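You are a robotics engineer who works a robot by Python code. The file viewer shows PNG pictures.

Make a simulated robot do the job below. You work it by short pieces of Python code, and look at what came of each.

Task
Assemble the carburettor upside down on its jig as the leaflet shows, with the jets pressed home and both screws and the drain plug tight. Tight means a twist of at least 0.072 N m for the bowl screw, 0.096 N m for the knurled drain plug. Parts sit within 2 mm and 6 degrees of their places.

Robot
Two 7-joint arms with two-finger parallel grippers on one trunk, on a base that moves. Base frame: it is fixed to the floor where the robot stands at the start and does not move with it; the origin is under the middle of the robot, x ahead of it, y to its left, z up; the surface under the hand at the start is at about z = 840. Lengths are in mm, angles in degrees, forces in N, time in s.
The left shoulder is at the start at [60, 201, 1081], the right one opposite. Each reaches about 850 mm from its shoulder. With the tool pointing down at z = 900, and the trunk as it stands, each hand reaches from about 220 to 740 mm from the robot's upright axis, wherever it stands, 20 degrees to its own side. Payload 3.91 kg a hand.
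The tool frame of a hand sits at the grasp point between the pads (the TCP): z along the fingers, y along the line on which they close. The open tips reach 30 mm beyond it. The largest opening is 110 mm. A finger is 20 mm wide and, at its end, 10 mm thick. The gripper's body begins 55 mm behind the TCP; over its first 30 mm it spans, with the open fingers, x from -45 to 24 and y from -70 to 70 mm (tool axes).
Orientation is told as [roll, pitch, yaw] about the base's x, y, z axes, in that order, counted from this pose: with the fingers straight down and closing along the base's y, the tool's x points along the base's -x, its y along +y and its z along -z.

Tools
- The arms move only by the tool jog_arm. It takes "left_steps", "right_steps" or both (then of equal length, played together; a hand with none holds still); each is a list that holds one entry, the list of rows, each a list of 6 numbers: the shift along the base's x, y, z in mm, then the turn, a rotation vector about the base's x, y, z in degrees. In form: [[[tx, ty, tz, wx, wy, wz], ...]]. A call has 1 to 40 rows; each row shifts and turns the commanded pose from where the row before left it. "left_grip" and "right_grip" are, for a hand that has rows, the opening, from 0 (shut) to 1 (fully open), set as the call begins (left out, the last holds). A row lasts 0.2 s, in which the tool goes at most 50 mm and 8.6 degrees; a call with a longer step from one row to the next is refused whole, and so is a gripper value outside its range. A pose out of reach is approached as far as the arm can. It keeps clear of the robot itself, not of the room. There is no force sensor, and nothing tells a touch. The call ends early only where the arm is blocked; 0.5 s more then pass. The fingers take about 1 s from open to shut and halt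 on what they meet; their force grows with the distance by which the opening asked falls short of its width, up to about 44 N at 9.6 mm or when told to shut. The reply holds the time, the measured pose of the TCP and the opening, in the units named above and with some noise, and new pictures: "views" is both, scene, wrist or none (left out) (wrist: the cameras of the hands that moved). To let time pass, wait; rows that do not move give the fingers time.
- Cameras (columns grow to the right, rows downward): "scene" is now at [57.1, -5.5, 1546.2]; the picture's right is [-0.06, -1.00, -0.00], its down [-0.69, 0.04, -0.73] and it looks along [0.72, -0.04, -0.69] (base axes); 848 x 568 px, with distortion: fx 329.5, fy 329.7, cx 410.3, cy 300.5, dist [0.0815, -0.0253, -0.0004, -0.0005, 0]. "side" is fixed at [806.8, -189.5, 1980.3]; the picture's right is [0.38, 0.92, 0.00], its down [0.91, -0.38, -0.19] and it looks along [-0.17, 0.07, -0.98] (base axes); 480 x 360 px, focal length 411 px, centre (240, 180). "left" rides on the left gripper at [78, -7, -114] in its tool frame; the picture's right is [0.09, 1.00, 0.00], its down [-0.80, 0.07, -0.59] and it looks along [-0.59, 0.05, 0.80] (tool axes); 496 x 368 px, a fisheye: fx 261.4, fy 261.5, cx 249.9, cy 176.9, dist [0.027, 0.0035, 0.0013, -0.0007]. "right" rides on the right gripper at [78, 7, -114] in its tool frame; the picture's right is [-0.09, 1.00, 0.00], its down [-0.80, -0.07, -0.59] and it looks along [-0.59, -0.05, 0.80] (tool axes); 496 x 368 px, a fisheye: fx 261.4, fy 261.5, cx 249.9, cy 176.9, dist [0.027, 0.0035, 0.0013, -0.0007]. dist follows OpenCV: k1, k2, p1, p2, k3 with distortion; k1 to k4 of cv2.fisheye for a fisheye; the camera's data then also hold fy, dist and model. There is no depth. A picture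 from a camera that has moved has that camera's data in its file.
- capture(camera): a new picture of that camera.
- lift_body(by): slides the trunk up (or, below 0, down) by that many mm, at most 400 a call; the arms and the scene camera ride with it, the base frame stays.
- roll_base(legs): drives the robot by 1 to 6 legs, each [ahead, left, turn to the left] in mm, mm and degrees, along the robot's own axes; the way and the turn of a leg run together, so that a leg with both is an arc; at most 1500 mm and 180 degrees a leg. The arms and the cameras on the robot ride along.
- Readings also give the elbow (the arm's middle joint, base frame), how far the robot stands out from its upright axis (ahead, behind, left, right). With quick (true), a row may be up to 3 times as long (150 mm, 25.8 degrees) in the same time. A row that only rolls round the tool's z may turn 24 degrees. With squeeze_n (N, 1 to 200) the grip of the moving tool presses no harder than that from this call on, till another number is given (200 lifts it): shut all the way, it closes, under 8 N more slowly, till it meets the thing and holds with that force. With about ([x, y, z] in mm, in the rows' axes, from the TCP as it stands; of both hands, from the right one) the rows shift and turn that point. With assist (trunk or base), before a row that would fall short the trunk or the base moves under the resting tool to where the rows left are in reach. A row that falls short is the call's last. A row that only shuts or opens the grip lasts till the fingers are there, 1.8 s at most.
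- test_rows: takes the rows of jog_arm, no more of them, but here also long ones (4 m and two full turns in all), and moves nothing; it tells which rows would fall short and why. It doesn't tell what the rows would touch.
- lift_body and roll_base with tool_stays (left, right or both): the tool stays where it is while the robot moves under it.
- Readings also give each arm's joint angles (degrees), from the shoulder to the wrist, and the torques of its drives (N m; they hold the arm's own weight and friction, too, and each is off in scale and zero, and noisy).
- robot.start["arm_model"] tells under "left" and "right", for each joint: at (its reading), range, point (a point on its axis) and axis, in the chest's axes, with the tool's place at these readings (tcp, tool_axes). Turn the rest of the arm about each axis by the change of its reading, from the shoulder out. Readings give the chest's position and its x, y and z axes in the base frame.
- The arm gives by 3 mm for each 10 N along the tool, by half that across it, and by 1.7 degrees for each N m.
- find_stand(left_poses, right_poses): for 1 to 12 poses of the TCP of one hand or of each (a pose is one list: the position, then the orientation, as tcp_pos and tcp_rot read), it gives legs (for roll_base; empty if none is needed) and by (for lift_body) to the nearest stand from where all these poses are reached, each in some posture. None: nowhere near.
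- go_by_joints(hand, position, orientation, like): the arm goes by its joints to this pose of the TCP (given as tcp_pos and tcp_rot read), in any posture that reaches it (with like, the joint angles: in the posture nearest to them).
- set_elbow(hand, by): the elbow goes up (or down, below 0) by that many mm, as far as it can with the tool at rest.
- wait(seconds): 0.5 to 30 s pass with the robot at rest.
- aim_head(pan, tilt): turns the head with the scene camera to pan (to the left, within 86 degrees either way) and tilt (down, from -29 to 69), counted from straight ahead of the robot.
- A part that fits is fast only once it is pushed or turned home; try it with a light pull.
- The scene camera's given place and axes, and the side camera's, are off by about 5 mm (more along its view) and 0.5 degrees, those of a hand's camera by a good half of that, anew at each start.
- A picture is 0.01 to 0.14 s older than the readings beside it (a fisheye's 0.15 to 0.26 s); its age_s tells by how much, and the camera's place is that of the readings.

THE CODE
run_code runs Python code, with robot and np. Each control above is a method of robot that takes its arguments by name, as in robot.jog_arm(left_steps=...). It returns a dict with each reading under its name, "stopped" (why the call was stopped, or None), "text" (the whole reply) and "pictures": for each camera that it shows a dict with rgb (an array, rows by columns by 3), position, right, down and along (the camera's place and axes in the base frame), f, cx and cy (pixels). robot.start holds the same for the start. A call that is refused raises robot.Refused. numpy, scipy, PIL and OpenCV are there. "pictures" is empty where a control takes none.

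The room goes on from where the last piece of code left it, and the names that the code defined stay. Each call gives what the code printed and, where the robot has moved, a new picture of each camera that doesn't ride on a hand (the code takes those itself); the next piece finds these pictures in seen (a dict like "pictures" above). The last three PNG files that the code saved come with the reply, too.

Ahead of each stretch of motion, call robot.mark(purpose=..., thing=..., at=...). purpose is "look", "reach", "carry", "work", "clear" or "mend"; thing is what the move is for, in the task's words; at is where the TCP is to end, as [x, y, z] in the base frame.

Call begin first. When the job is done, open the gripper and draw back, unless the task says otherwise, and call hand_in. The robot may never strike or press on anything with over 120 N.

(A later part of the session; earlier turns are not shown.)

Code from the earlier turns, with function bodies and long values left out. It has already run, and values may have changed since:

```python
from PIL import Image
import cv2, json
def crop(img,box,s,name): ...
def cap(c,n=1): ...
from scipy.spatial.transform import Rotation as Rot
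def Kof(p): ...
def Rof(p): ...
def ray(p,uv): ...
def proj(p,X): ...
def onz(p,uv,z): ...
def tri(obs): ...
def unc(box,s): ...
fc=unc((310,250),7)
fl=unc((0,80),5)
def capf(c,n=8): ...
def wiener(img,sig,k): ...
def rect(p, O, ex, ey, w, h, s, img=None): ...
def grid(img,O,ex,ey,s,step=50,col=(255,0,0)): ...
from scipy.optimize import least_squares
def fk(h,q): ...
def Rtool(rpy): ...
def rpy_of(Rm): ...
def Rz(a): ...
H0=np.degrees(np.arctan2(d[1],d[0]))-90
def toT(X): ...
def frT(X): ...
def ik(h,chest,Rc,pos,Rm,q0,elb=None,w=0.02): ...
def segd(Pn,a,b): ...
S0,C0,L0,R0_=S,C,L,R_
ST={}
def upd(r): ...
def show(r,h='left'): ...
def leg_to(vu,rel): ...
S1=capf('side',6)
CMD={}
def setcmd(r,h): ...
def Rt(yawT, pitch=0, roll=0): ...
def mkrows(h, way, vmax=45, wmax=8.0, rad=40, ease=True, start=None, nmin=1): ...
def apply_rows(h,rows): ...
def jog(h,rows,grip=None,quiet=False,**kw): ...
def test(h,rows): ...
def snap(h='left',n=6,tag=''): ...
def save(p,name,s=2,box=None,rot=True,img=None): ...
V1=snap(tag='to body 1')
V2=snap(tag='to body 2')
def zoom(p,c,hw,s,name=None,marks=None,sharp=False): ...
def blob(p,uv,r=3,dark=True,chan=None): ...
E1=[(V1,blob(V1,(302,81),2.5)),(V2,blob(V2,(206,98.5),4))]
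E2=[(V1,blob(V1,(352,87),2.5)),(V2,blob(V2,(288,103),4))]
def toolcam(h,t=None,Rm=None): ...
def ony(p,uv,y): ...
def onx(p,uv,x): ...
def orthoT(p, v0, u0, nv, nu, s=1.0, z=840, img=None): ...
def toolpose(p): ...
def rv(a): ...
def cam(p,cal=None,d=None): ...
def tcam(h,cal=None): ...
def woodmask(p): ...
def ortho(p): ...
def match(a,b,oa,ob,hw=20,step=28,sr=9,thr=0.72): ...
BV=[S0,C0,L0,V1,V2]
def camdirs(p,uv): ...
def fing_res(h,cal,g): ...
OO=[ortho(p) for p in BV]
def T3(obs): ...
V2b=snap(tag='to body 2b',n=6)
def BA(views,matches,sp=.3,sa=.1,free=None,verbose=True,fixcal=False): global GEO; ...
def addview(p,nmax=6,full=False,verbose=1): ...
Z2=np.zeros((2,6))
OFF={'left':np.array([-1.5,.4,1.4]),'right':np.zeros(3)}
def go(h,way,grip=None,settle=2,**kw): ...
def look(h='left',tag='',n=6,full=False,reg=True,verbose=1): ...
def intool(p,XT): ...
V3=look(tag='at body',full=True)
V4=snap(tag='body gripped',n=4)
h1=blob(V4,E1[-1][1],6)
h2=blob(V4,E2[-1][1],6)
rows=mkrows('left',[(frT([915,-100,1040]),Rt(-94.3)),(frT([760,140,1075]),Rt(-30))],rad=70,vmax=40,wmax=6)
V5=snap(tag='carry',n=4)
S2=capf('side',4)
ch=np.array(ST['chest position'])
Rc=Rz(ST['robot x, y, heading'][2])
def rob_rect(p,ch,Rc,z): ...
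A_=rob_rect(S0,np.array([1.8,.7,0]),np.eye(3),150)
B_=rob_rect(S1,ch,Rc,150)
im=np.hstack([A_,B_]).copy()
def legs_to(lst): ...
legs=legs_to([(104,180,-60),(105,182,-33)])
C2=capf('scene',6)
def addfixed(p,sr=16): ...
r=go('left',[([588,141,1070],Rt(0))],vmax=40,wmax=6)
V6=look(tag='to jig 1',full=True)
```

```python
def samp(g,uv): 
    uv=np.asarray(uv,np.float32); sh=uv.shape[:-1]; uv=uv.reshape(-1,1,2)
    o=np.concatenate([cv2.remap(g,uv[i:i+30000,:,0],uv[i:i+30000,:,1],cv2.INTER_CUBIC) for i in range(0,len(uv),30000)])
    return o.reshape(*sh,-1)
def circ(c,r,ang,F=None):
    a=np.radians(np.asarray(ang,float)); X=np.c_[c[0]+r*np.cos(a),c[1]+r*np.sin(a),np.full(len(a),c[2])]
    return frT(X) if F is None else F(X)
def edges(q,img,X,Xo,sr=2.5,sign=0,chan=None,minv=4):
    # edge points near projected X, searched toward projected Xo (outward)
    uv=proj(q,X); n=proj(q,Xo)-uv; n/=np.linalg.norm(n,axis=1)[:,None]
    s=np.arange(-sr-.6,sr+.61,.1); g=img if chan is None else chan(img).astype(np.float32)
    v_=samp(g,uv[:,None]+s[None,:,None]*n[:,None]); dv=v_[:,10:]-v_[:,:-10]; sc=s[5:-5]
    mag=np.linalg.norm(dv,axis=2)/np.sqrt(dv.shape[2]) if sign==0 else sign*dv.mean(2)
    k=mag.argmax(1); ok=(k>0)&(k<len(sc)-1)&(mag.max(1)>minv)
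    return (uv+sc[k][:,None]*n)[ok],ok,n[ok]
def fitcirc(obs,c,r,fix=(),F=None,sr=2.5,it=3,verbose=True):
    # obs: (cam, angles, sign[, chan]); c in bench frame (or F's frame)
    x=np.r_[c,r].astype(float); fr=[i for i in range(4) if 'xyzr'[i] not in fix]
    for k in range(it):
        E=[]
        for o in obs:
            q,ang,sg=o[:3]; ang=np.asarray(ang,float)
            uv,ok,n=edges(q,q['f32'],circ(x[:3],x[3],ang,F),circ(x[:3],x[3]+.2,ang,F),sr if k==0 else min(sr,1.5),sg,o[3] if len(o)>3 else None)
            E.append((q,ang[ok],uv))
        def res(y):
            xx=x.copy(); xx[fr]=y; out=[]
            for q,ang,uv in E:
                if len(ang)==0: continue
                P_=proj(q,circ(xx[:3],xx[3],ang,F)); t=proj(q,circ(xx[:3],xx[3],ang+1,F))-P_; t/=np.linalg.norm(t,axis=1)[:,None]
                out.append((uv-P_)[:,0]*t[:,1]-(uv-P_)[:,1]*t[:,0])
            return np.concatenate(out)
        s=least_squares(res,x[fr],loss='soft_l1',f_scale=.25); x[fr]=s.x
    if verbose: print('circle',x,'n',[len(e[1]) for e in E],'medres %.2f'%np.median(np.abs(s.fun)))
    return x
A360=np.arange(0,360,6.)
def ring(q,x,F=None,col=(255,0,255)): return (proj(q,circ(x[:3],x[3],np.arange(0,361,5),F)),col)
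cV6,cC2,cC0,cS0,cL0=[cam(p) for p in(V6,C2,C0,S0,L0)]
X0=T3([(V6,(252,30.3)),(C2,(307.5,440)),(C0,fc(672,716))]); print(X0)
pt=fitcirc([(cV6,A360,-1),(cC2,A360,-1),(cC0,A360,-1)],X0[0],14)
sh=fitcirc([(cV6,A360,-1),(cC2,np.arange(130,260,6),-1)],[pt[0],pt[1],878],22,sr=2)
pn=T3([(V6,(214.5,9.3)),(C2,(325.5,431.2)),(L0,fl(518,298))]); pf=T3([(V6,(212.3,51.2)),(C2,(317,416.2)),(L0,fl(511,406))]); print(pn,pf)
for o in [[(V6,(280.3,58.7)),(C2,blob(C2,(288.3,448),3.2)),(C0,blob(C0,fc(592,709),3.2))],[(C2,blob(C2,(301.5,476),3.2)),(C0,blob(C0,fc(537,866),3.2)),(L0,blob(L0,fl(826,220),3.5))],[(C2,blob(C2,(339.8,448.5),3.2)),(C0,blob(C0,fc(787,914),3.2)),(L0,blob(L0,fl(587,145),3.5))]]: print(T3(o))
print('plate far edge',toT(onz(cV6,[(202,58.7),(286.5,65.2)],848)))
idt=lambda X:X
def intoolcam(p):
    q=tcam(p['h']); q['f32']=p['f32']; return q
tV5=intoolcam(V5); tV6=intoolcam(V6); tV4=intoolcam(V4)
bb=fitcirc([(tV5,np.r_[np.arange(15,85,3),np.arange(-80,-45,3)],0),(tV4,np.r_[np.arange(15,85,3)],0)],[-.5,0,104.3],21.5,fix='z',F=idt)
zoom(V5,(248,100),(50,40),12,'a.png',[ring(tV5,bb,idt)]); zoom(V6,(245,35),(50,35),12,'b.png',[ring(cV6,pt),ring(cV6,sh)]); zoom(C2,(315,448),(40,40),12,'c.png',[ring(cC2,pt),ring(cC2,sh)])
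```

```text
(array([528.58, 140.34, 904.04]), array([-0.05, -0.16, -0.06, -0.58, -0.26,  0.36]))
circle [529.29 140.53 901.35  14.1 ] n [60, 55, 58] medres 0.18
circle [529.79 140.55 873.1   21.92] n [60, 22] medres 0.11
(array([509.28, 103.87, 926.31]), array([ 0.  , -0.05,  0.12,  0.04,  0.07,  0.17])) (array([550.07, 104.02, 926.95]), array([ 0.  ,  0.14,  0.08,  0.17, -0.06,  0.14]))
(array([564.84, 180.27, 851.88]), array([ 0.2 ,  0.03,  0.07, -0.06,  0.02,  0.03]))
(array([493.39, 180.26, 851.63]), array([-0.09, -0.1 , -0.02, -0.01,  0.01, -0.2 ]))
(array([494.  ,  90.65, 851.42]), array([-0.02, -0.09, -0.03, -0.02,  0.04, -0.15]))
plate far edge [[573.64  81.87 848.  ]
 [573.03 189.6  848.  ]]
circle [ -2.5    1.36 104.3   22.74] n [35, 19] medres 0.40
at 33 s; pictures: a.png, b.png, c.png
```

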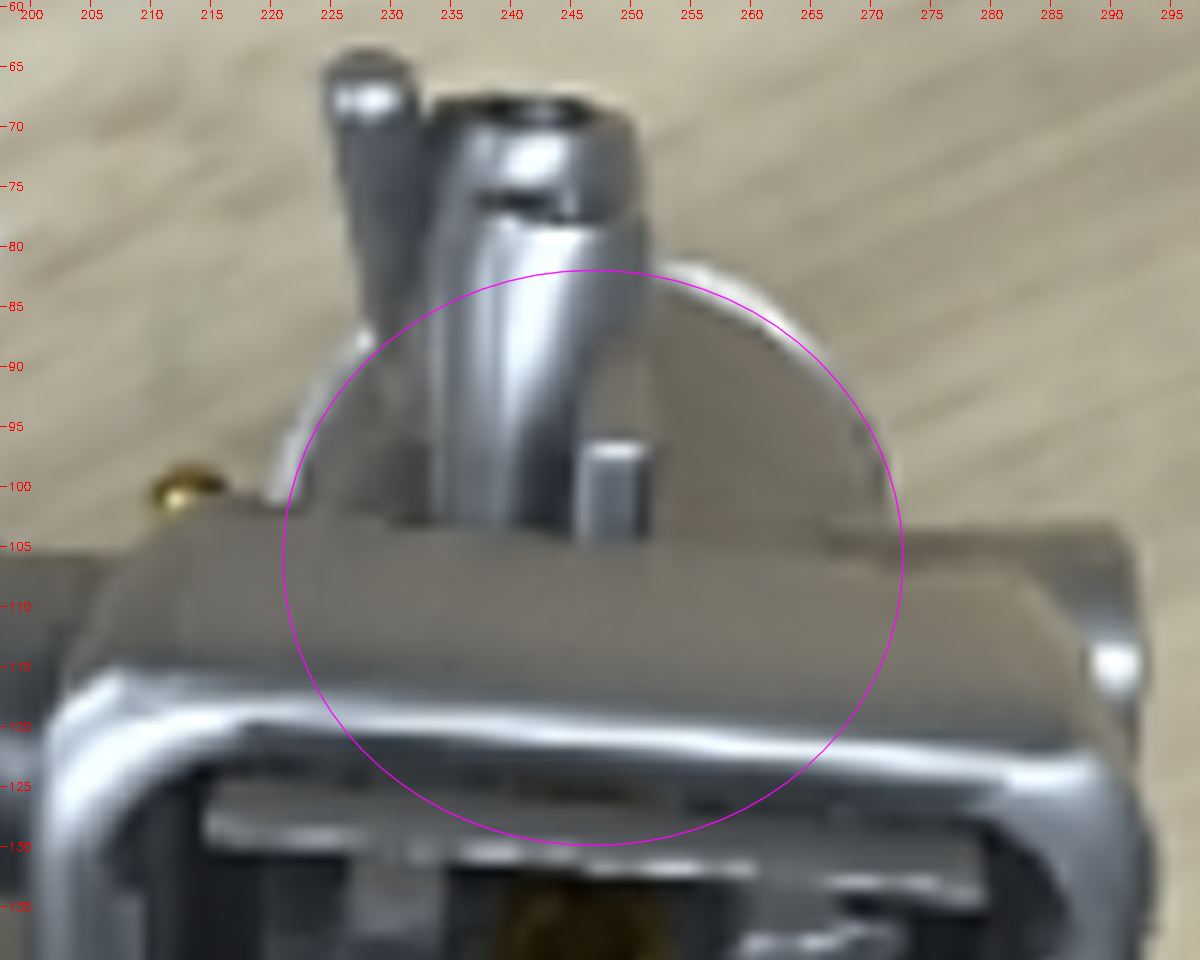

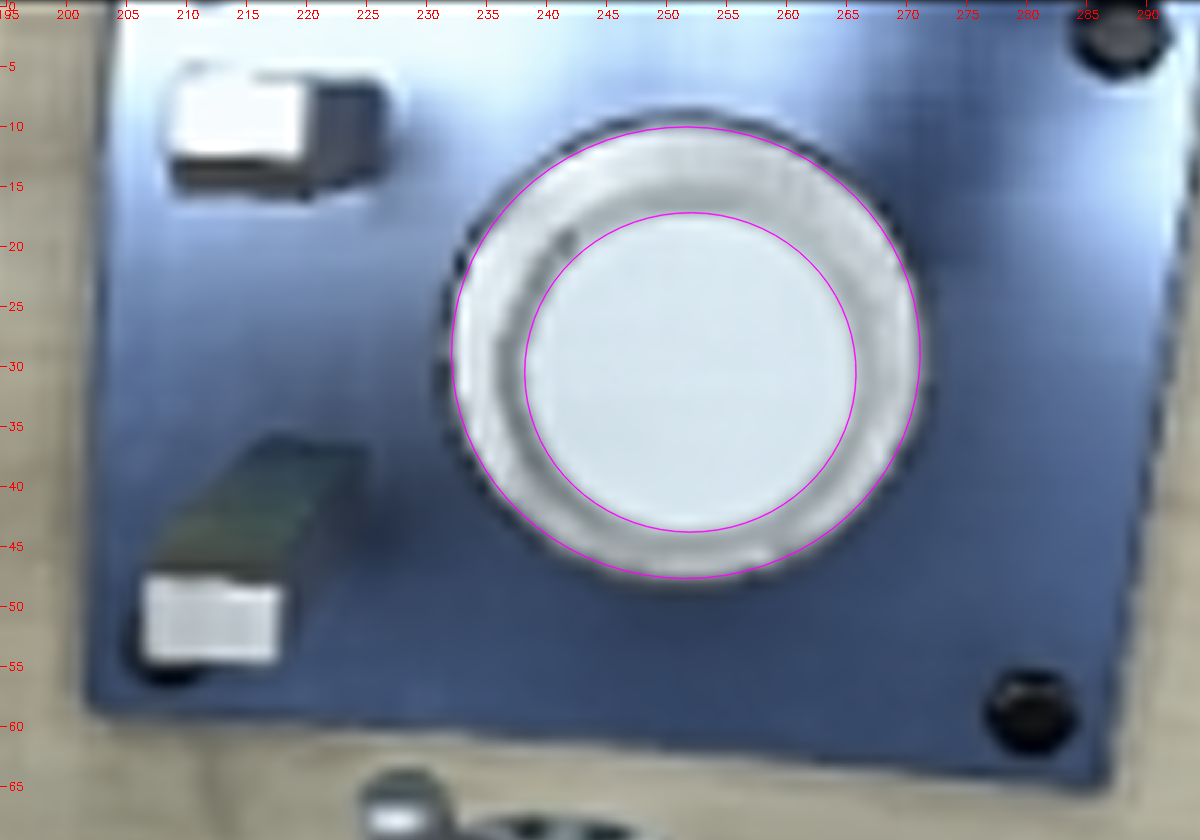

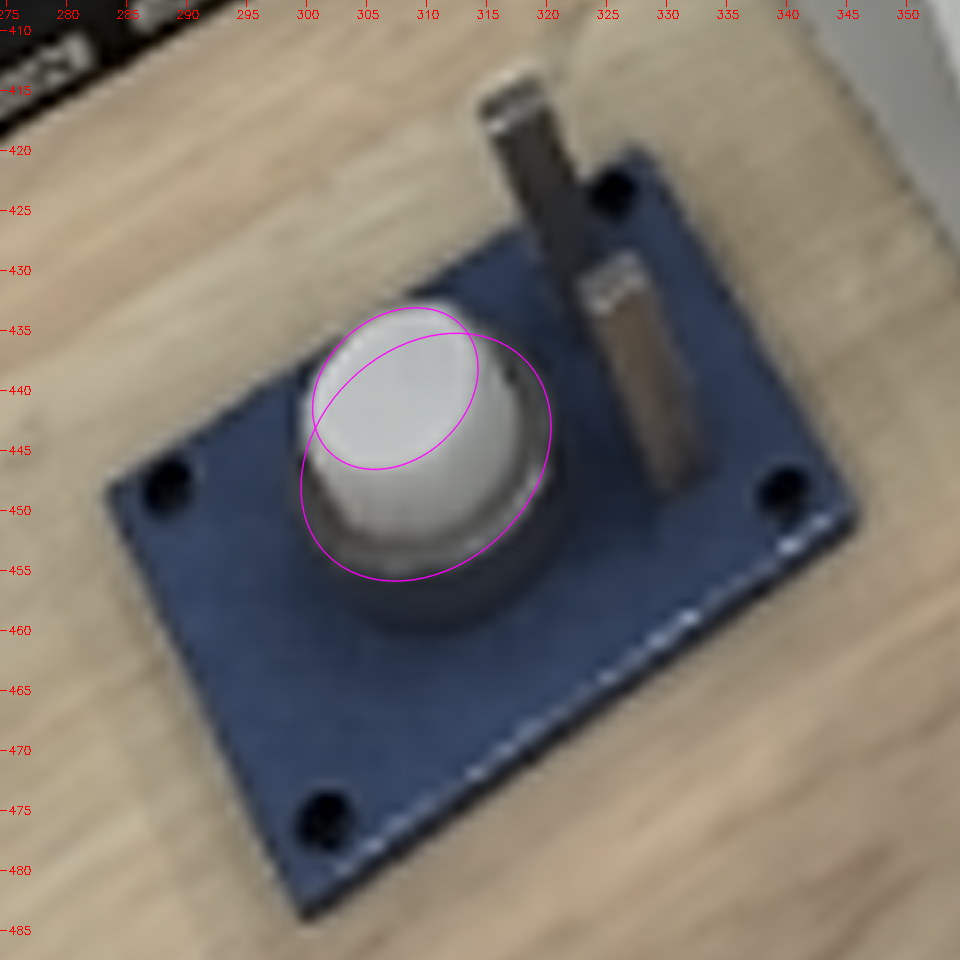

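```python
OFF['left']=np.array([-.5,-1.2,.9])
JT=np.array([528.4,140.2,0])
r=go('left',[(JT+[0,0,1050]-OFF['left'],Rt(0.1)),(JT+[0,0,1011]-OFF['left'],None)],vmax=30,rad=25)
V7=look(tag='over peg',full=True); save(V7,'a.png')
cV7=cam(V7); cV6=cam(V6); cC2=cam(C2)
pt=fitcirc([(cV6,A360,-1),(cC2,A360,-1),(cam(C0),A360,-1)],pt[:3],14)
t,Rw=cV7['T']; print('body bottom',toT(t+Rw@[-1.3,.4,104.3]))
zoom(V7,(245,85),(70,55),9,'b.png',[ring(cV7,pt),ring(cV7,sh)])
C3=capf('scene',4); C3['d']=C2['d']; zoom(C3,(305,430),(50,55),9,'c.png')
```

```text
left t 34.0 T [ 528.78  142.15 1012.2 ] meas-cmd [-0.12  0.75  2.1 ] [-0.   0.   0.1] w 83.4 q [-33.2, 25.3, -33.6, 120.1, -10.2, 39.4, 43.5] elb [ 383.  275. 1456.]
matches [44, 50, 55, 9, 39]
CAL left [ 2.75  2.37  0.99 -0.28  0.25 -0.03] sd [0.26 0.19 0.51 0.04 0.05 0.05] fing 0.69
GEO [  9.71  29.92   0.14  24.4  -63.93  44.62  24.51] ZT 837.27 +- 0.55
  view over peg dT [-0.11  0.31  0.31] [-0.06 -0.01  0.06] sd [0.2  0.2  0.23 0.05 0.05 0.04]
median res 0.59
tool T [ 528.    140.99 1011.24] (read [ 528.11  140.67 1010.93] ) off [-0.9  -0.41  1.14] rot off [-0.01 -0.18  0.07]
circle [529.29 140.44 901.29  14.09] n [60, 55, 58] medres 0.17
body bottom [529.62 141.38 906.94]
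at 34 s; pictures: scene, side, a.png, b.png, c.png
```

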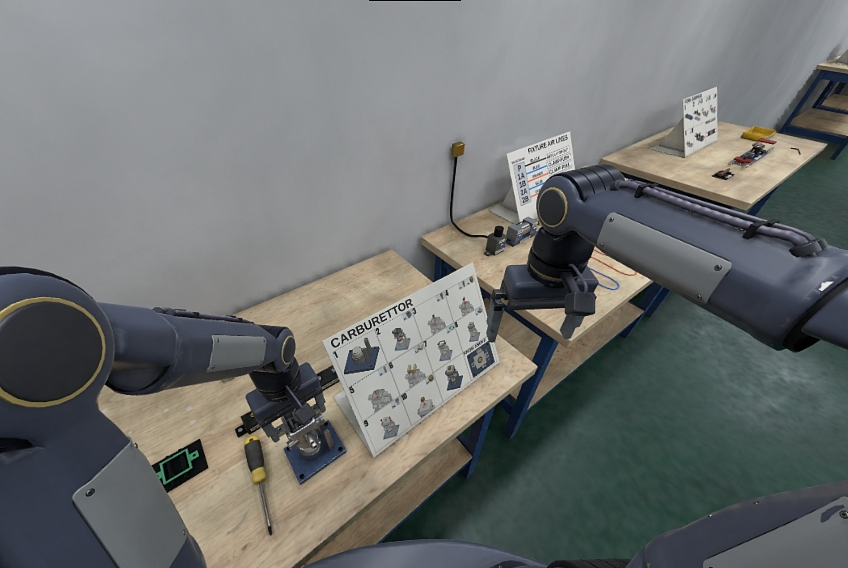

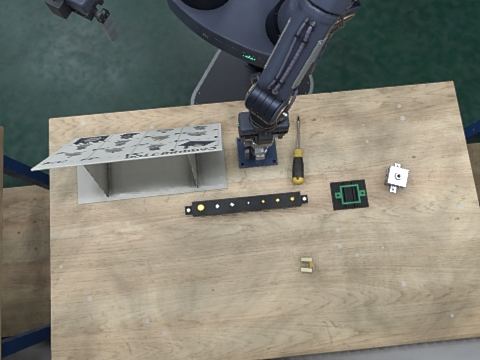

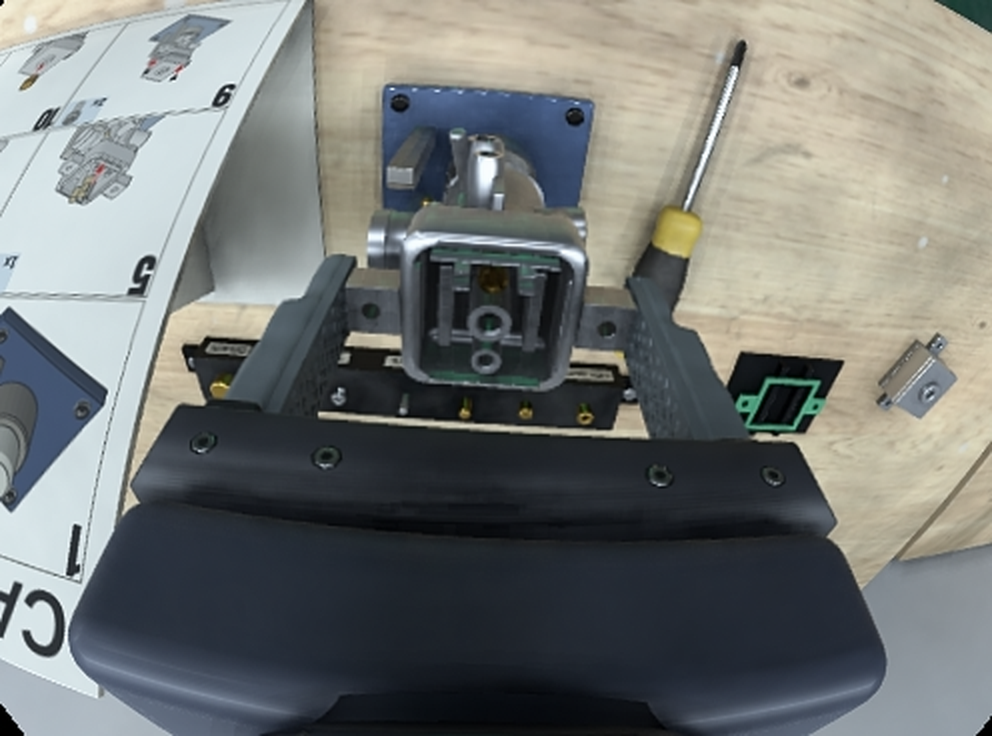

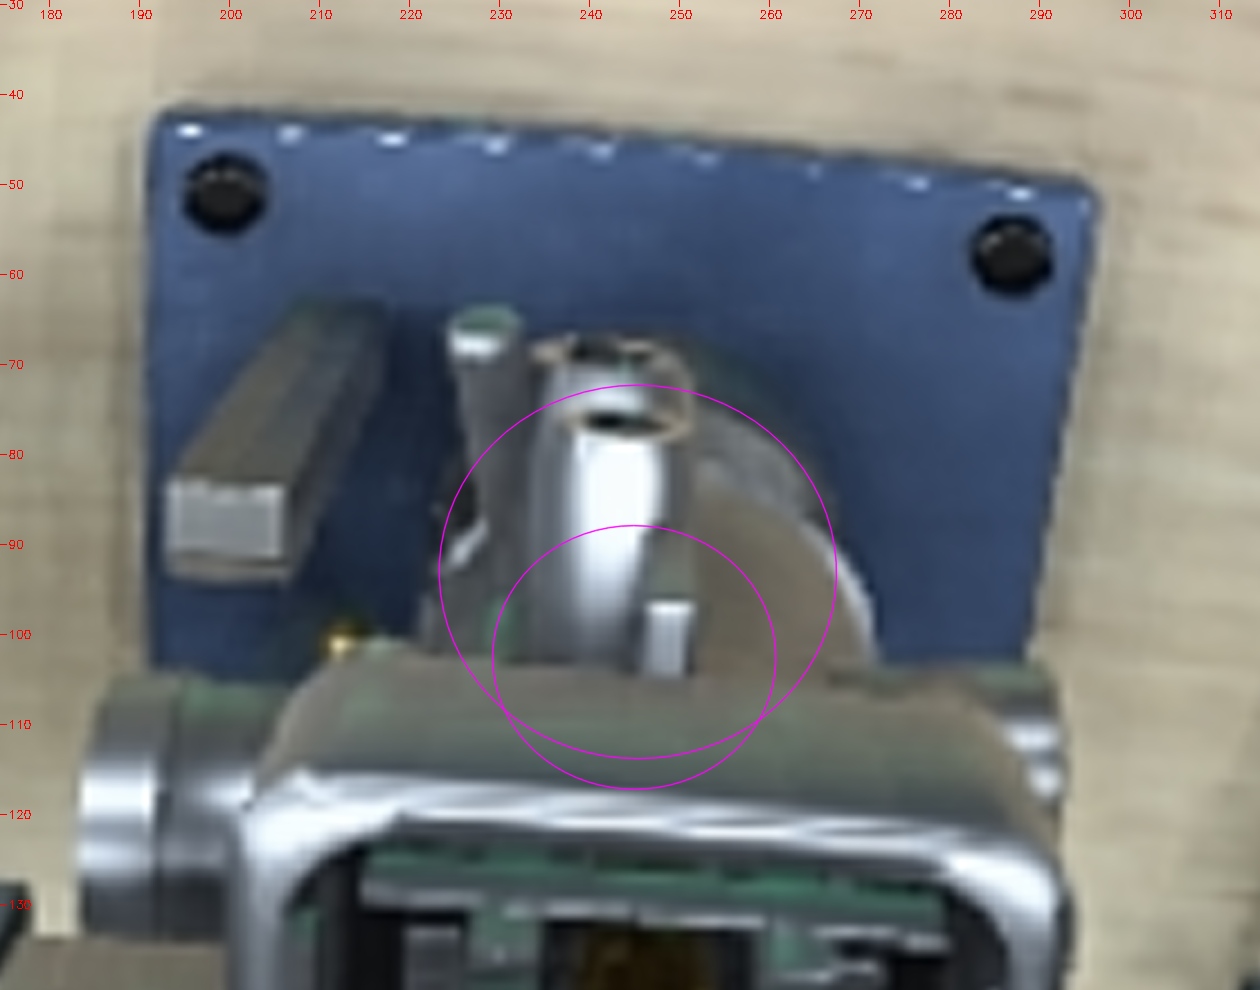

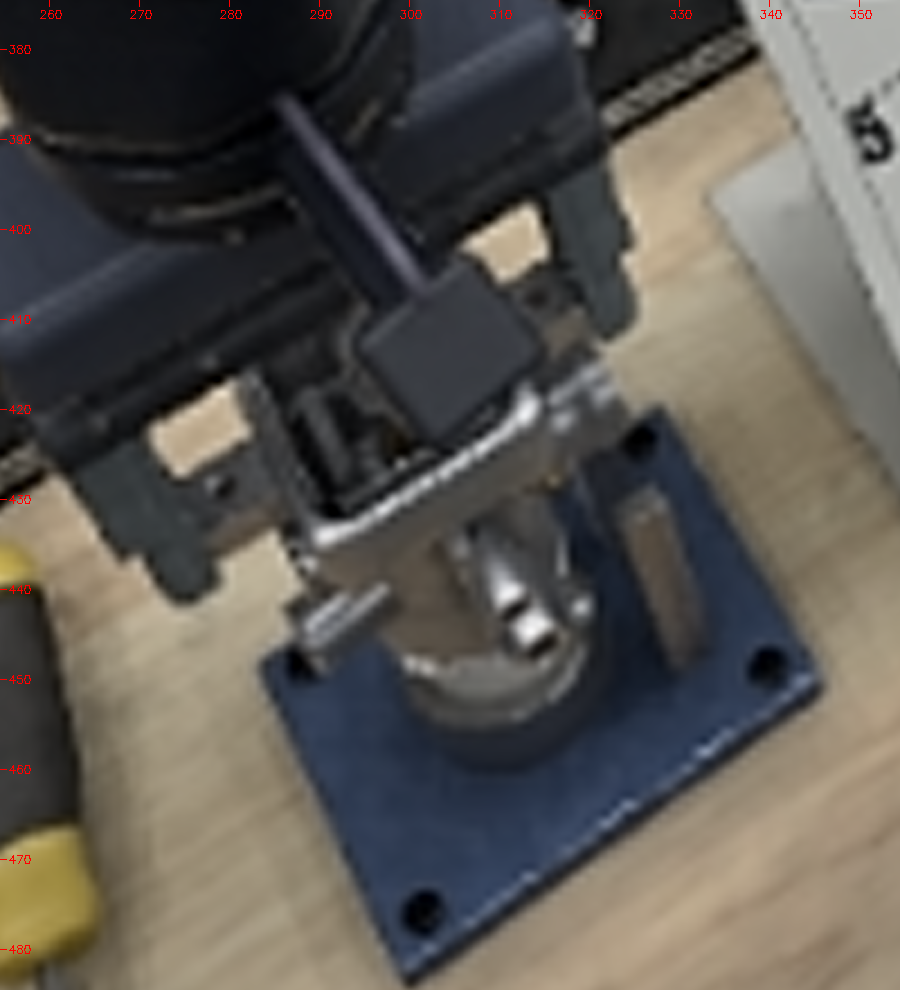

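```python
def cT(h='left'): return toT(CMD[h][0])
def rd(h='left'):
    p=robot.capture(camera=h)['pictures'][h]; p['h']=h; t,Rw=toolpose(p)
    o=toT(t-CMD[h][0]); ro=toT(np.degrees(Rot.from_matrix(Rw@CMD[h][1].T).as_rotvec()))
    print('   read T',toT(t),'off',o,'rot off',ro,'torq',ST[h+'_joint torques']); return toT(t),o
rd()
c=cT()
r=go('left',[(c+[-.1,-.9,-4],None),([c[0]-.1,c[1]-.9,981],None)],vmax=8,rad=3,settle=1); rd()
r=go('left',[([c[0]-.1,c[1]-.9,975],None)],vmax=3,settle=2); rd()
V8=look(tag='on peg'); save(V8,'a.png')
```

```text
read T [ 528.11  140.67 1010.93] off [-0.79 -0.73  0.83] rot off [ 0.05 -0.16  0.01] torq [-3.95, -7.6, 1.22, -4.94, 0.05, 0.1, -0.11]
left t 35.7 T [528.58 140.42 983.5 ] meas-cmd [-0.22 -0.08  2.5 ] [ 0.  -0.1  0.2] w 83.4 q [-30.2, 29.8, -32.2, 121.2, -8.8, 33.5, 42.3] elb [ 400.  253. 1446.]
   read T [526.7  140.75 983.18] off [-2.1   0.25  2.18] rot off [ 0.   -0.21  0.09] torq [-3.8, -7.59, 1.41, -3.87, 0.17, 0.15, -0.15]
left t 36.6 T [529.04 139.93 981.5 ] meas-cmd [ 0.24 -0.57  6.5 ] [-0.1 -0.   0.1] w 83.4 q [-29.5, 30.2, -31.8, 121.0, -8.5, 33.2, 41.7] elb [ 401.  256. 1449.]
   read T [528.21 140.8  980.62] off [-0.59  0.3   5.62] rot off [-0.21 -0.11 -0.02] torq [-3.82, -5.53, 1.16, -2.23, 0.17, -0.42, -0.03]
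matches [46, 36, 44, 46, 9, 34]
  view on peg dT [ 0.6  -0.3   0.11] [-0.07 -0.08  0.02] sd [0.11 0.1  0.17 0.03 0.03 0.02]
median res 0.69
tool T [528.8  140.51 980.73] (read [528.21 140.8  980.62] ) off [0.   0.01 5.73] rot off [-0.28 -0.19  0.  ]
at 37 s; pictures: scene, side, a.png
```

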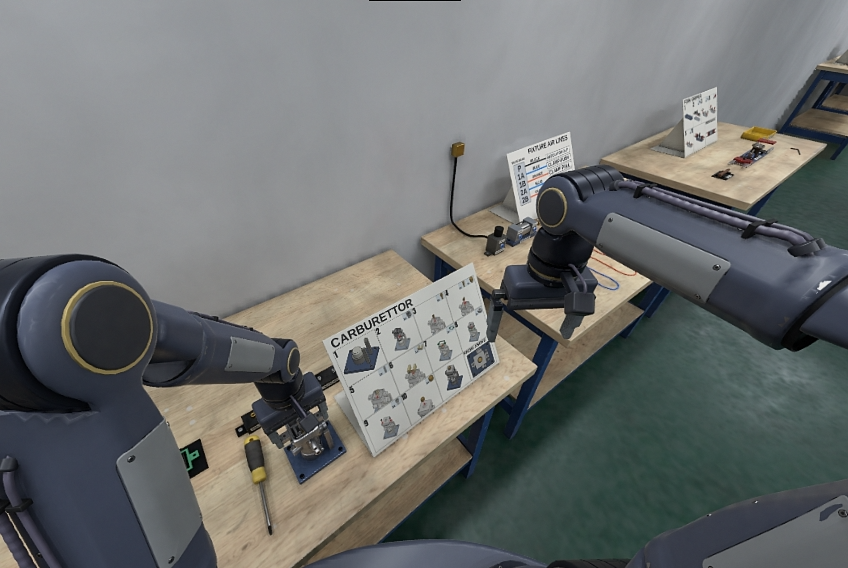

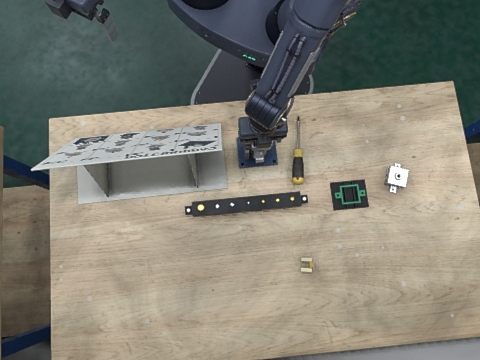

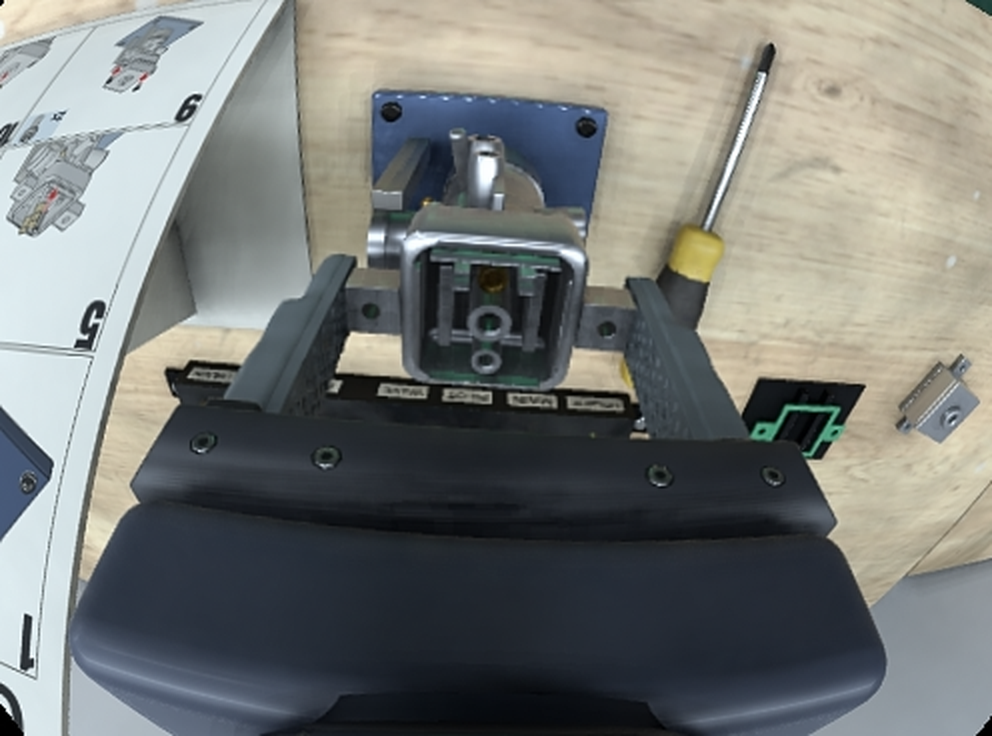

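```python
robot.mark(purpose='work',thing='carburettor body',at=frT([528.8,140.5,980]).tolist())
r=go('left',[(cT()+[0,0,-4],None)],vmax=2,settle=1); rd()
C3=capf('scene',6); C3['tag']='scene B2'; C3['d']=C2['d'].copy(); addview(C3)
zoom(C3,(305,440),(35,40),13,'a.png')
V9=look(tag='on peg 2'); print(blob(V9,h1,6),blob(V9,h2,6),h1,h2)
Image.fromarray(zoom(V9,(235,195),(110,28),6.5)[::-1,::-1]).save('b.png')
```

```text
left t 37.3 T [529.08 140.15 981.4 ] meas-cmd [ 0.28 -0.35 10.4 ] [-0.1 -0.1 -0. ] w 83.4 q [-29.2, 30.2, -31.7, 121.0, -8.3, 33.1, 41.5] elb [ 398.  256. 1447.]
   read T [528.82 141.23 980.73] off [0.02 0.73 9.73] rot off [-0.21 -0.11  0.  ] torq [-2.78, -2.74, 1.38, -0.97, 0.31, -0.55, -0.05]
matches [37, 26, 44, 22, 13, 13]
  view scene B2 dT [-3.19  5.59 -0.94] [ 0.16 -0.04 -0.12] sd [0.37 0.72 0.52 0.05 0.03 0.02]
median res 0.60
matches [46, 46, 36, 43, 45, 13]
  view on peg 2 dT [ 0.09 -0.73 -0.06] [-0.06 -0.04  0.01] sd [0.09 0.09 0.16 0.03 0.03 0.01]
median res 0.48
tool T [528.91 140.5  980.66] (read [528.82 141.23 980.73] ) off [0.11 0.   9.66] rot off [-0.26 -0.15  0.01]
[184.7 155.1] [302.96 163.92] [184.69 155.  ] [302.47 164.09]
at 37 s; pictures: scene, side, a.png, b.png
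```

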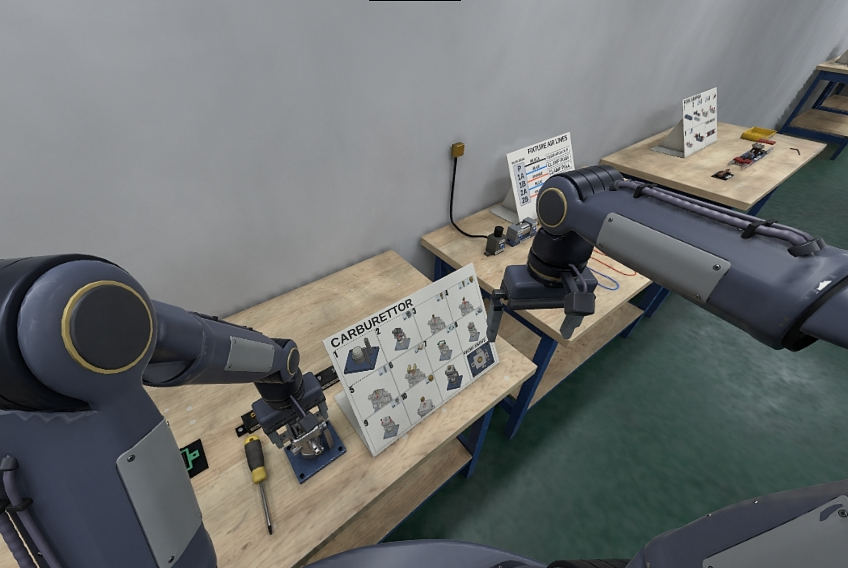

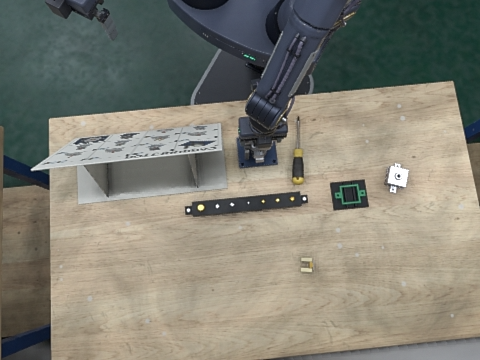

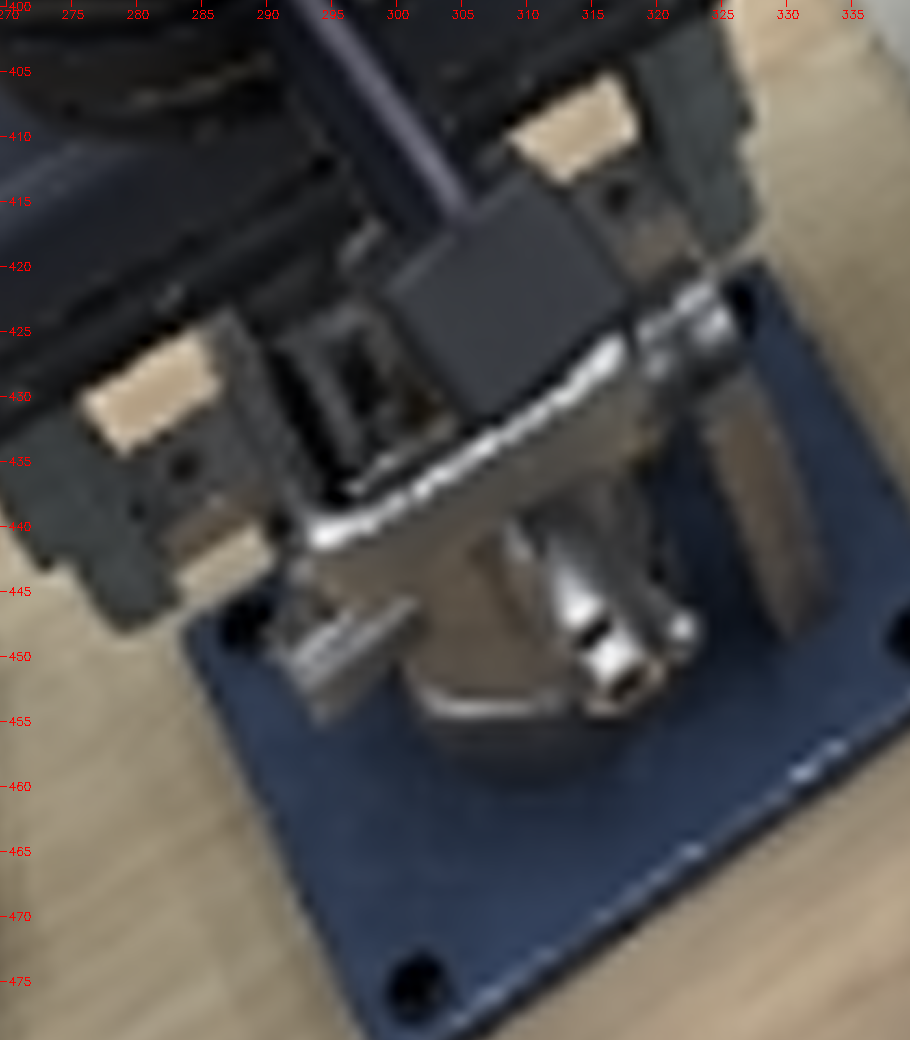

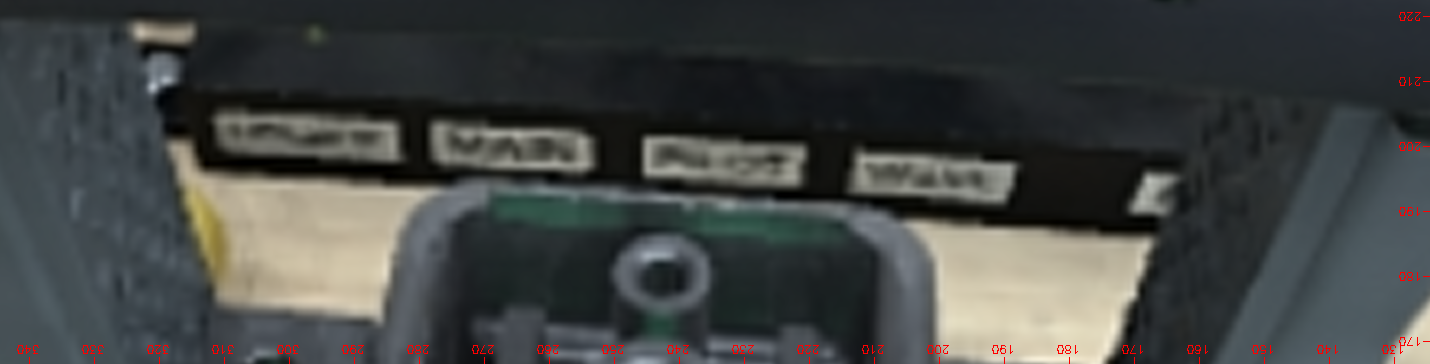

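```python
robot.mark(purpose='clear',thing='carburettor body',at=frT([535,141,1022]).tolist())
c=cT()
r=go('left',[([c[0],c[1],979.3],None)],vmax=5,settle=0)
r=jog('left',np.zeros((1,6)),grip=96)
r=go('left',[([c[0],c[1],1005],None),([560,141,1025],None)],vmax=25,rad=15)
V10=look(tag='body seated',full=True); save(V10,'a.png')
zoom(V7,(250,205),(60,16),12,'b.png'); zoom(V10,(248,105),(70,50),10,'c.png')
```

```text
left t 38.1 T [529.16 139.55 981.5 ] meas-cmd [ 0.36 -0.95  2.2 ] [-0.  0. -0.] w 83.4 q [-29.8, 30.1, -32.0, 121.1, -8.6, 33.3, 42.0] elb [ 400.  257. 1448.]
left t 39.1 T [528.75 139.53 981.6 ] meas-cmd [-0.05 -0.97  2.3 ] [-0.  0. -0.] w 96.3 q [-29.8, 30.1, -32.0, 121.2, -8.6, 33.3, 42.0] elb [ 399.  255. 1448.]
left t 40.3 T [ 560.31  142.02 1028.5 ] meas-cmd [0.31 1.02 3.5 ] [-0.  0. -0.] w 96.3 q [-29.9, 25.3, -33.0, 114.1, -9.5, 44.4, 39.7] elb [ 387.  280. 1456.]
matches [51, 54, 41, 41, 60, 46]
CAL left [ 2.67  2.37  1.04 -0.27  0.26 -0.03] sd [0.25 0.17 0.5  0.03 0.04 0.05] fing 0.62
GEO [  9.7   29.92   0.12  24.28 -63.81  44.67  24.53] ZT 837.09 +- 0.52
  view body seated dT [ 0.36  0.16 -0.22] [ 0.03  0.07 -0.02] sd [0.14 0.14 0.14 0.04 0.04 0.03]
median res 0.49
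tool T [ 559.51  140.94 1026.16] (read [ 559.15  140.78 1026.38] ) off [-0.49 -0.06  1.16] rot off [-0.02 -0.07  0.04]
at 40 s; pictures: scene, side, a.png, b.png, c.png
```

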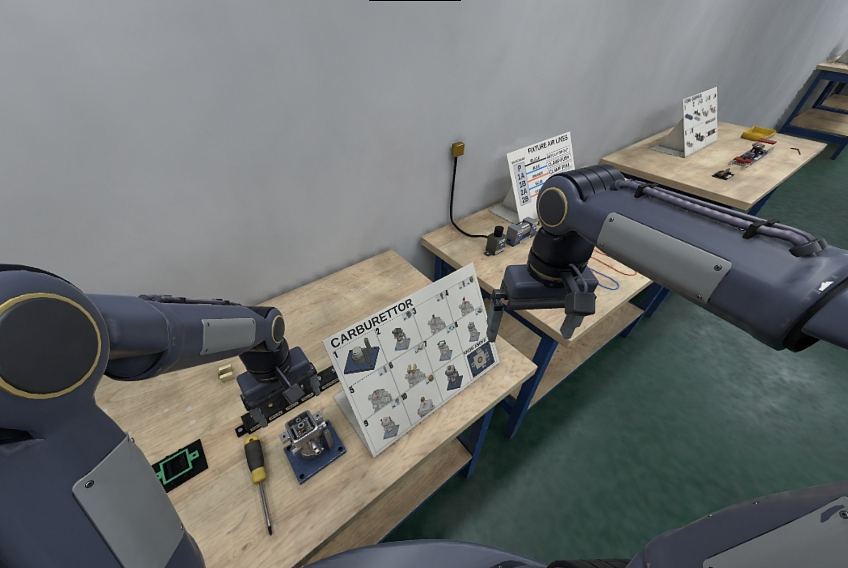

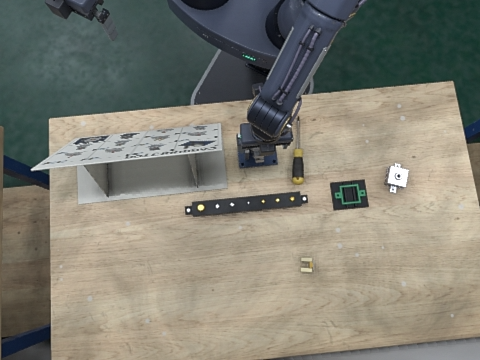

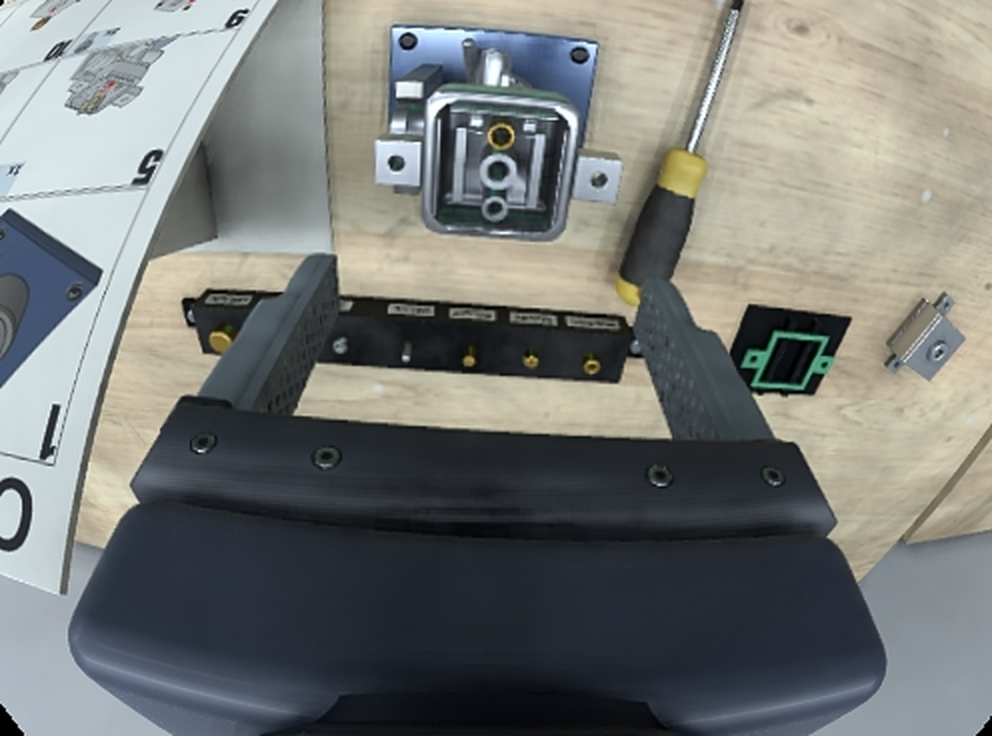

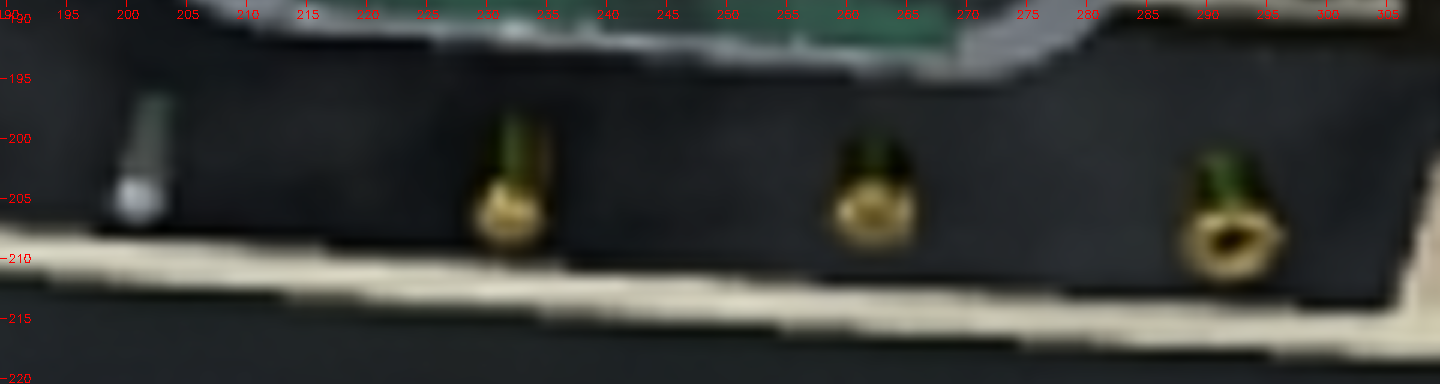

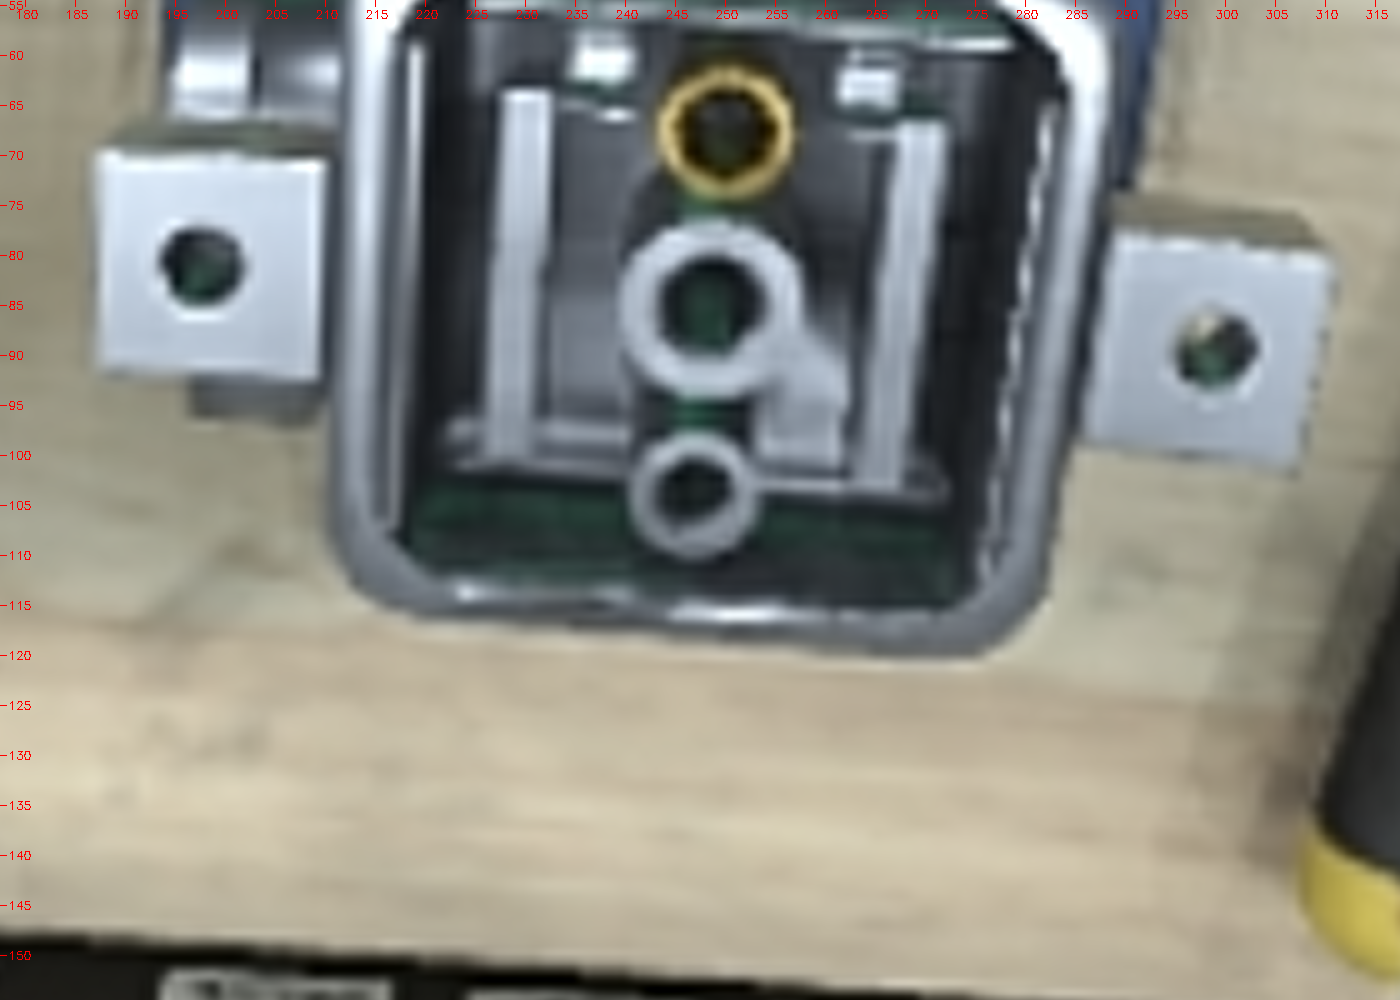

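```python
yel=lambda f:(f[...,0:1]-f[...,2:3])
def fitfeat(cams,c,ri,ro,chan=None):
    out=[]
    ex_=(chan,) if chan else ()
    if ro: out.append(fitcirc([(q,A360,-1)+ex_ for q in cams],c,ro,sr=2))
    if ri: out.append(fitcirc([(q,A360,1)+ex_ for q in cams],out[0][:3] if out else c,ri,sr=2))
    return out
print('on the bench')
cs=[cam(p) for p in(V1,V2,V2b,V3)]
a,b=T3(E1),T3(E2); bc=(a[0]+b[0])/2
OLD={}
OLD['earR']=fitfeat(cs,a[0],2.6,0); OLD['earL']=fitfeat(cs,b[0],2.6,0)
OLD['main']=fitfeat(cs,bc+[-.2,.1,2.4],3.3,6); OLD['pilot']=fitfeat(cs,bc+[-.9,-13.7,1],2.4,4.4); OLD['seat']=fitfeat(cs,bc+[1,10.2,-5.6],3.2,4.5,yel)
bc=(OLD['earR'][0]+OLD['earL'][0])[:3]/2; d=OLD['earL'][0]-OLD['earR'][0]; yw=np.degrees(np.arctan2(d[1],d[0])); BM={}
for k,o in OLD.items():
    BM[k]=Rz(90-yw)@(np.mean([x[:3] for x in o],0)-bc); print(k,BM[k])
print('on the jig')
cs=[cam(p) for p in(V9,V10)]; NEW={}; bj=np.array([529.8,140.5,965.7])
NEW['earR']=fitfeat(cs,bj+BM['earR'],2.6,0); NEW['earL']=fitfeat(cs,bj+BM['earL'],2.6,0)
NEW['main']=fitfeat(cs,bj+BM['main'],3.3,6); NEW['pilot']=fitfeat(cs,bj+BM['pilot'],2.4,4.4); NEW['seat']=fitfeat(cs,bj+BM['seat'],3.2,4.5,yel)
q=cam(V10); zoom(V10,(248,80),(70,42),10,'a.png',[ring(q,x) for o in NEW.values() for x in o])
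zoom(V10,(250,178),(60,16),12,'b.png')
addview(V5)
zoom(V3,(248,150),(45,45),11,'c.png')
```

```text
on the bench
circle [886.   -98.94 926.31   2.71] n [60, 60, 60, 60] medres 0.19
circle [ 955.01 -104.17  926.96    2.63] n [60, 60, 60, 60] medres 0.19
circle [ 920.68 -101.49  928.84    6.22] n [59, 60, 60, 60] medres 0.11
circle [ 920.64 -101.33  928.98    3.7 ] n [60, 60, 60, 60] medres 0.19
circle [ 919.64 -114.91  928.89    4.63] n [60, 60, 60, 60] medres 0.10
circle [ 919.62 -115.02  928.77    2.67] n [60, 60, 60, 60] medres 0.20
circle [921.53 -90.58 922.35   4.7 ] n [60, 60, 60, 60] medres 0.20
circle [921.43 -90.85 921.48   2.51] n [10, 55, 60, 46] medres 0.21
earR [ -0.   -34.6   -0.33]
earL [ 0.   34.6   0.33]
main [-0.15  0.14  2.28]
pilot [13.44  0.14  2.2 ]
seat [-10.88   0.15  -4.72]
on the jig
circle [528.45 106.28 967.27   2.75] n [60, 60] medres 0.11
circle [528.2  174.97 967.66   2.71] n [60, 51] medres 0.16
circle [528.62 140.66 969.19   6.19] n [58, 55] medres 0.15
circle [528.38 140.53 969.12   3.48] n [60, 60] medres 0.35
circle [541.84 140.66 969.63   4.5 ] n [60, 59] medres 0.13
circle [541.74 140.45 969.02   2.4 ] n [60, 60] medres 0.22
circle [518.06 140.73 961.8    4.62] n [60, 60] medres 0.21
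circle [518.2  140.74 960.9    2.76] n [14, 60] medres 0.10
matches [157, 53, 24, 24, 21, 20]
  view carry dT [ 1.14 -2.15 -1.9 ] [ 0.   -0.11 -0.47] sd [0.13 0.14 0.06 0.02 0.03 0.01]
median res 0.89
at 40 s; pictures: a.png, b.png, c.png
```

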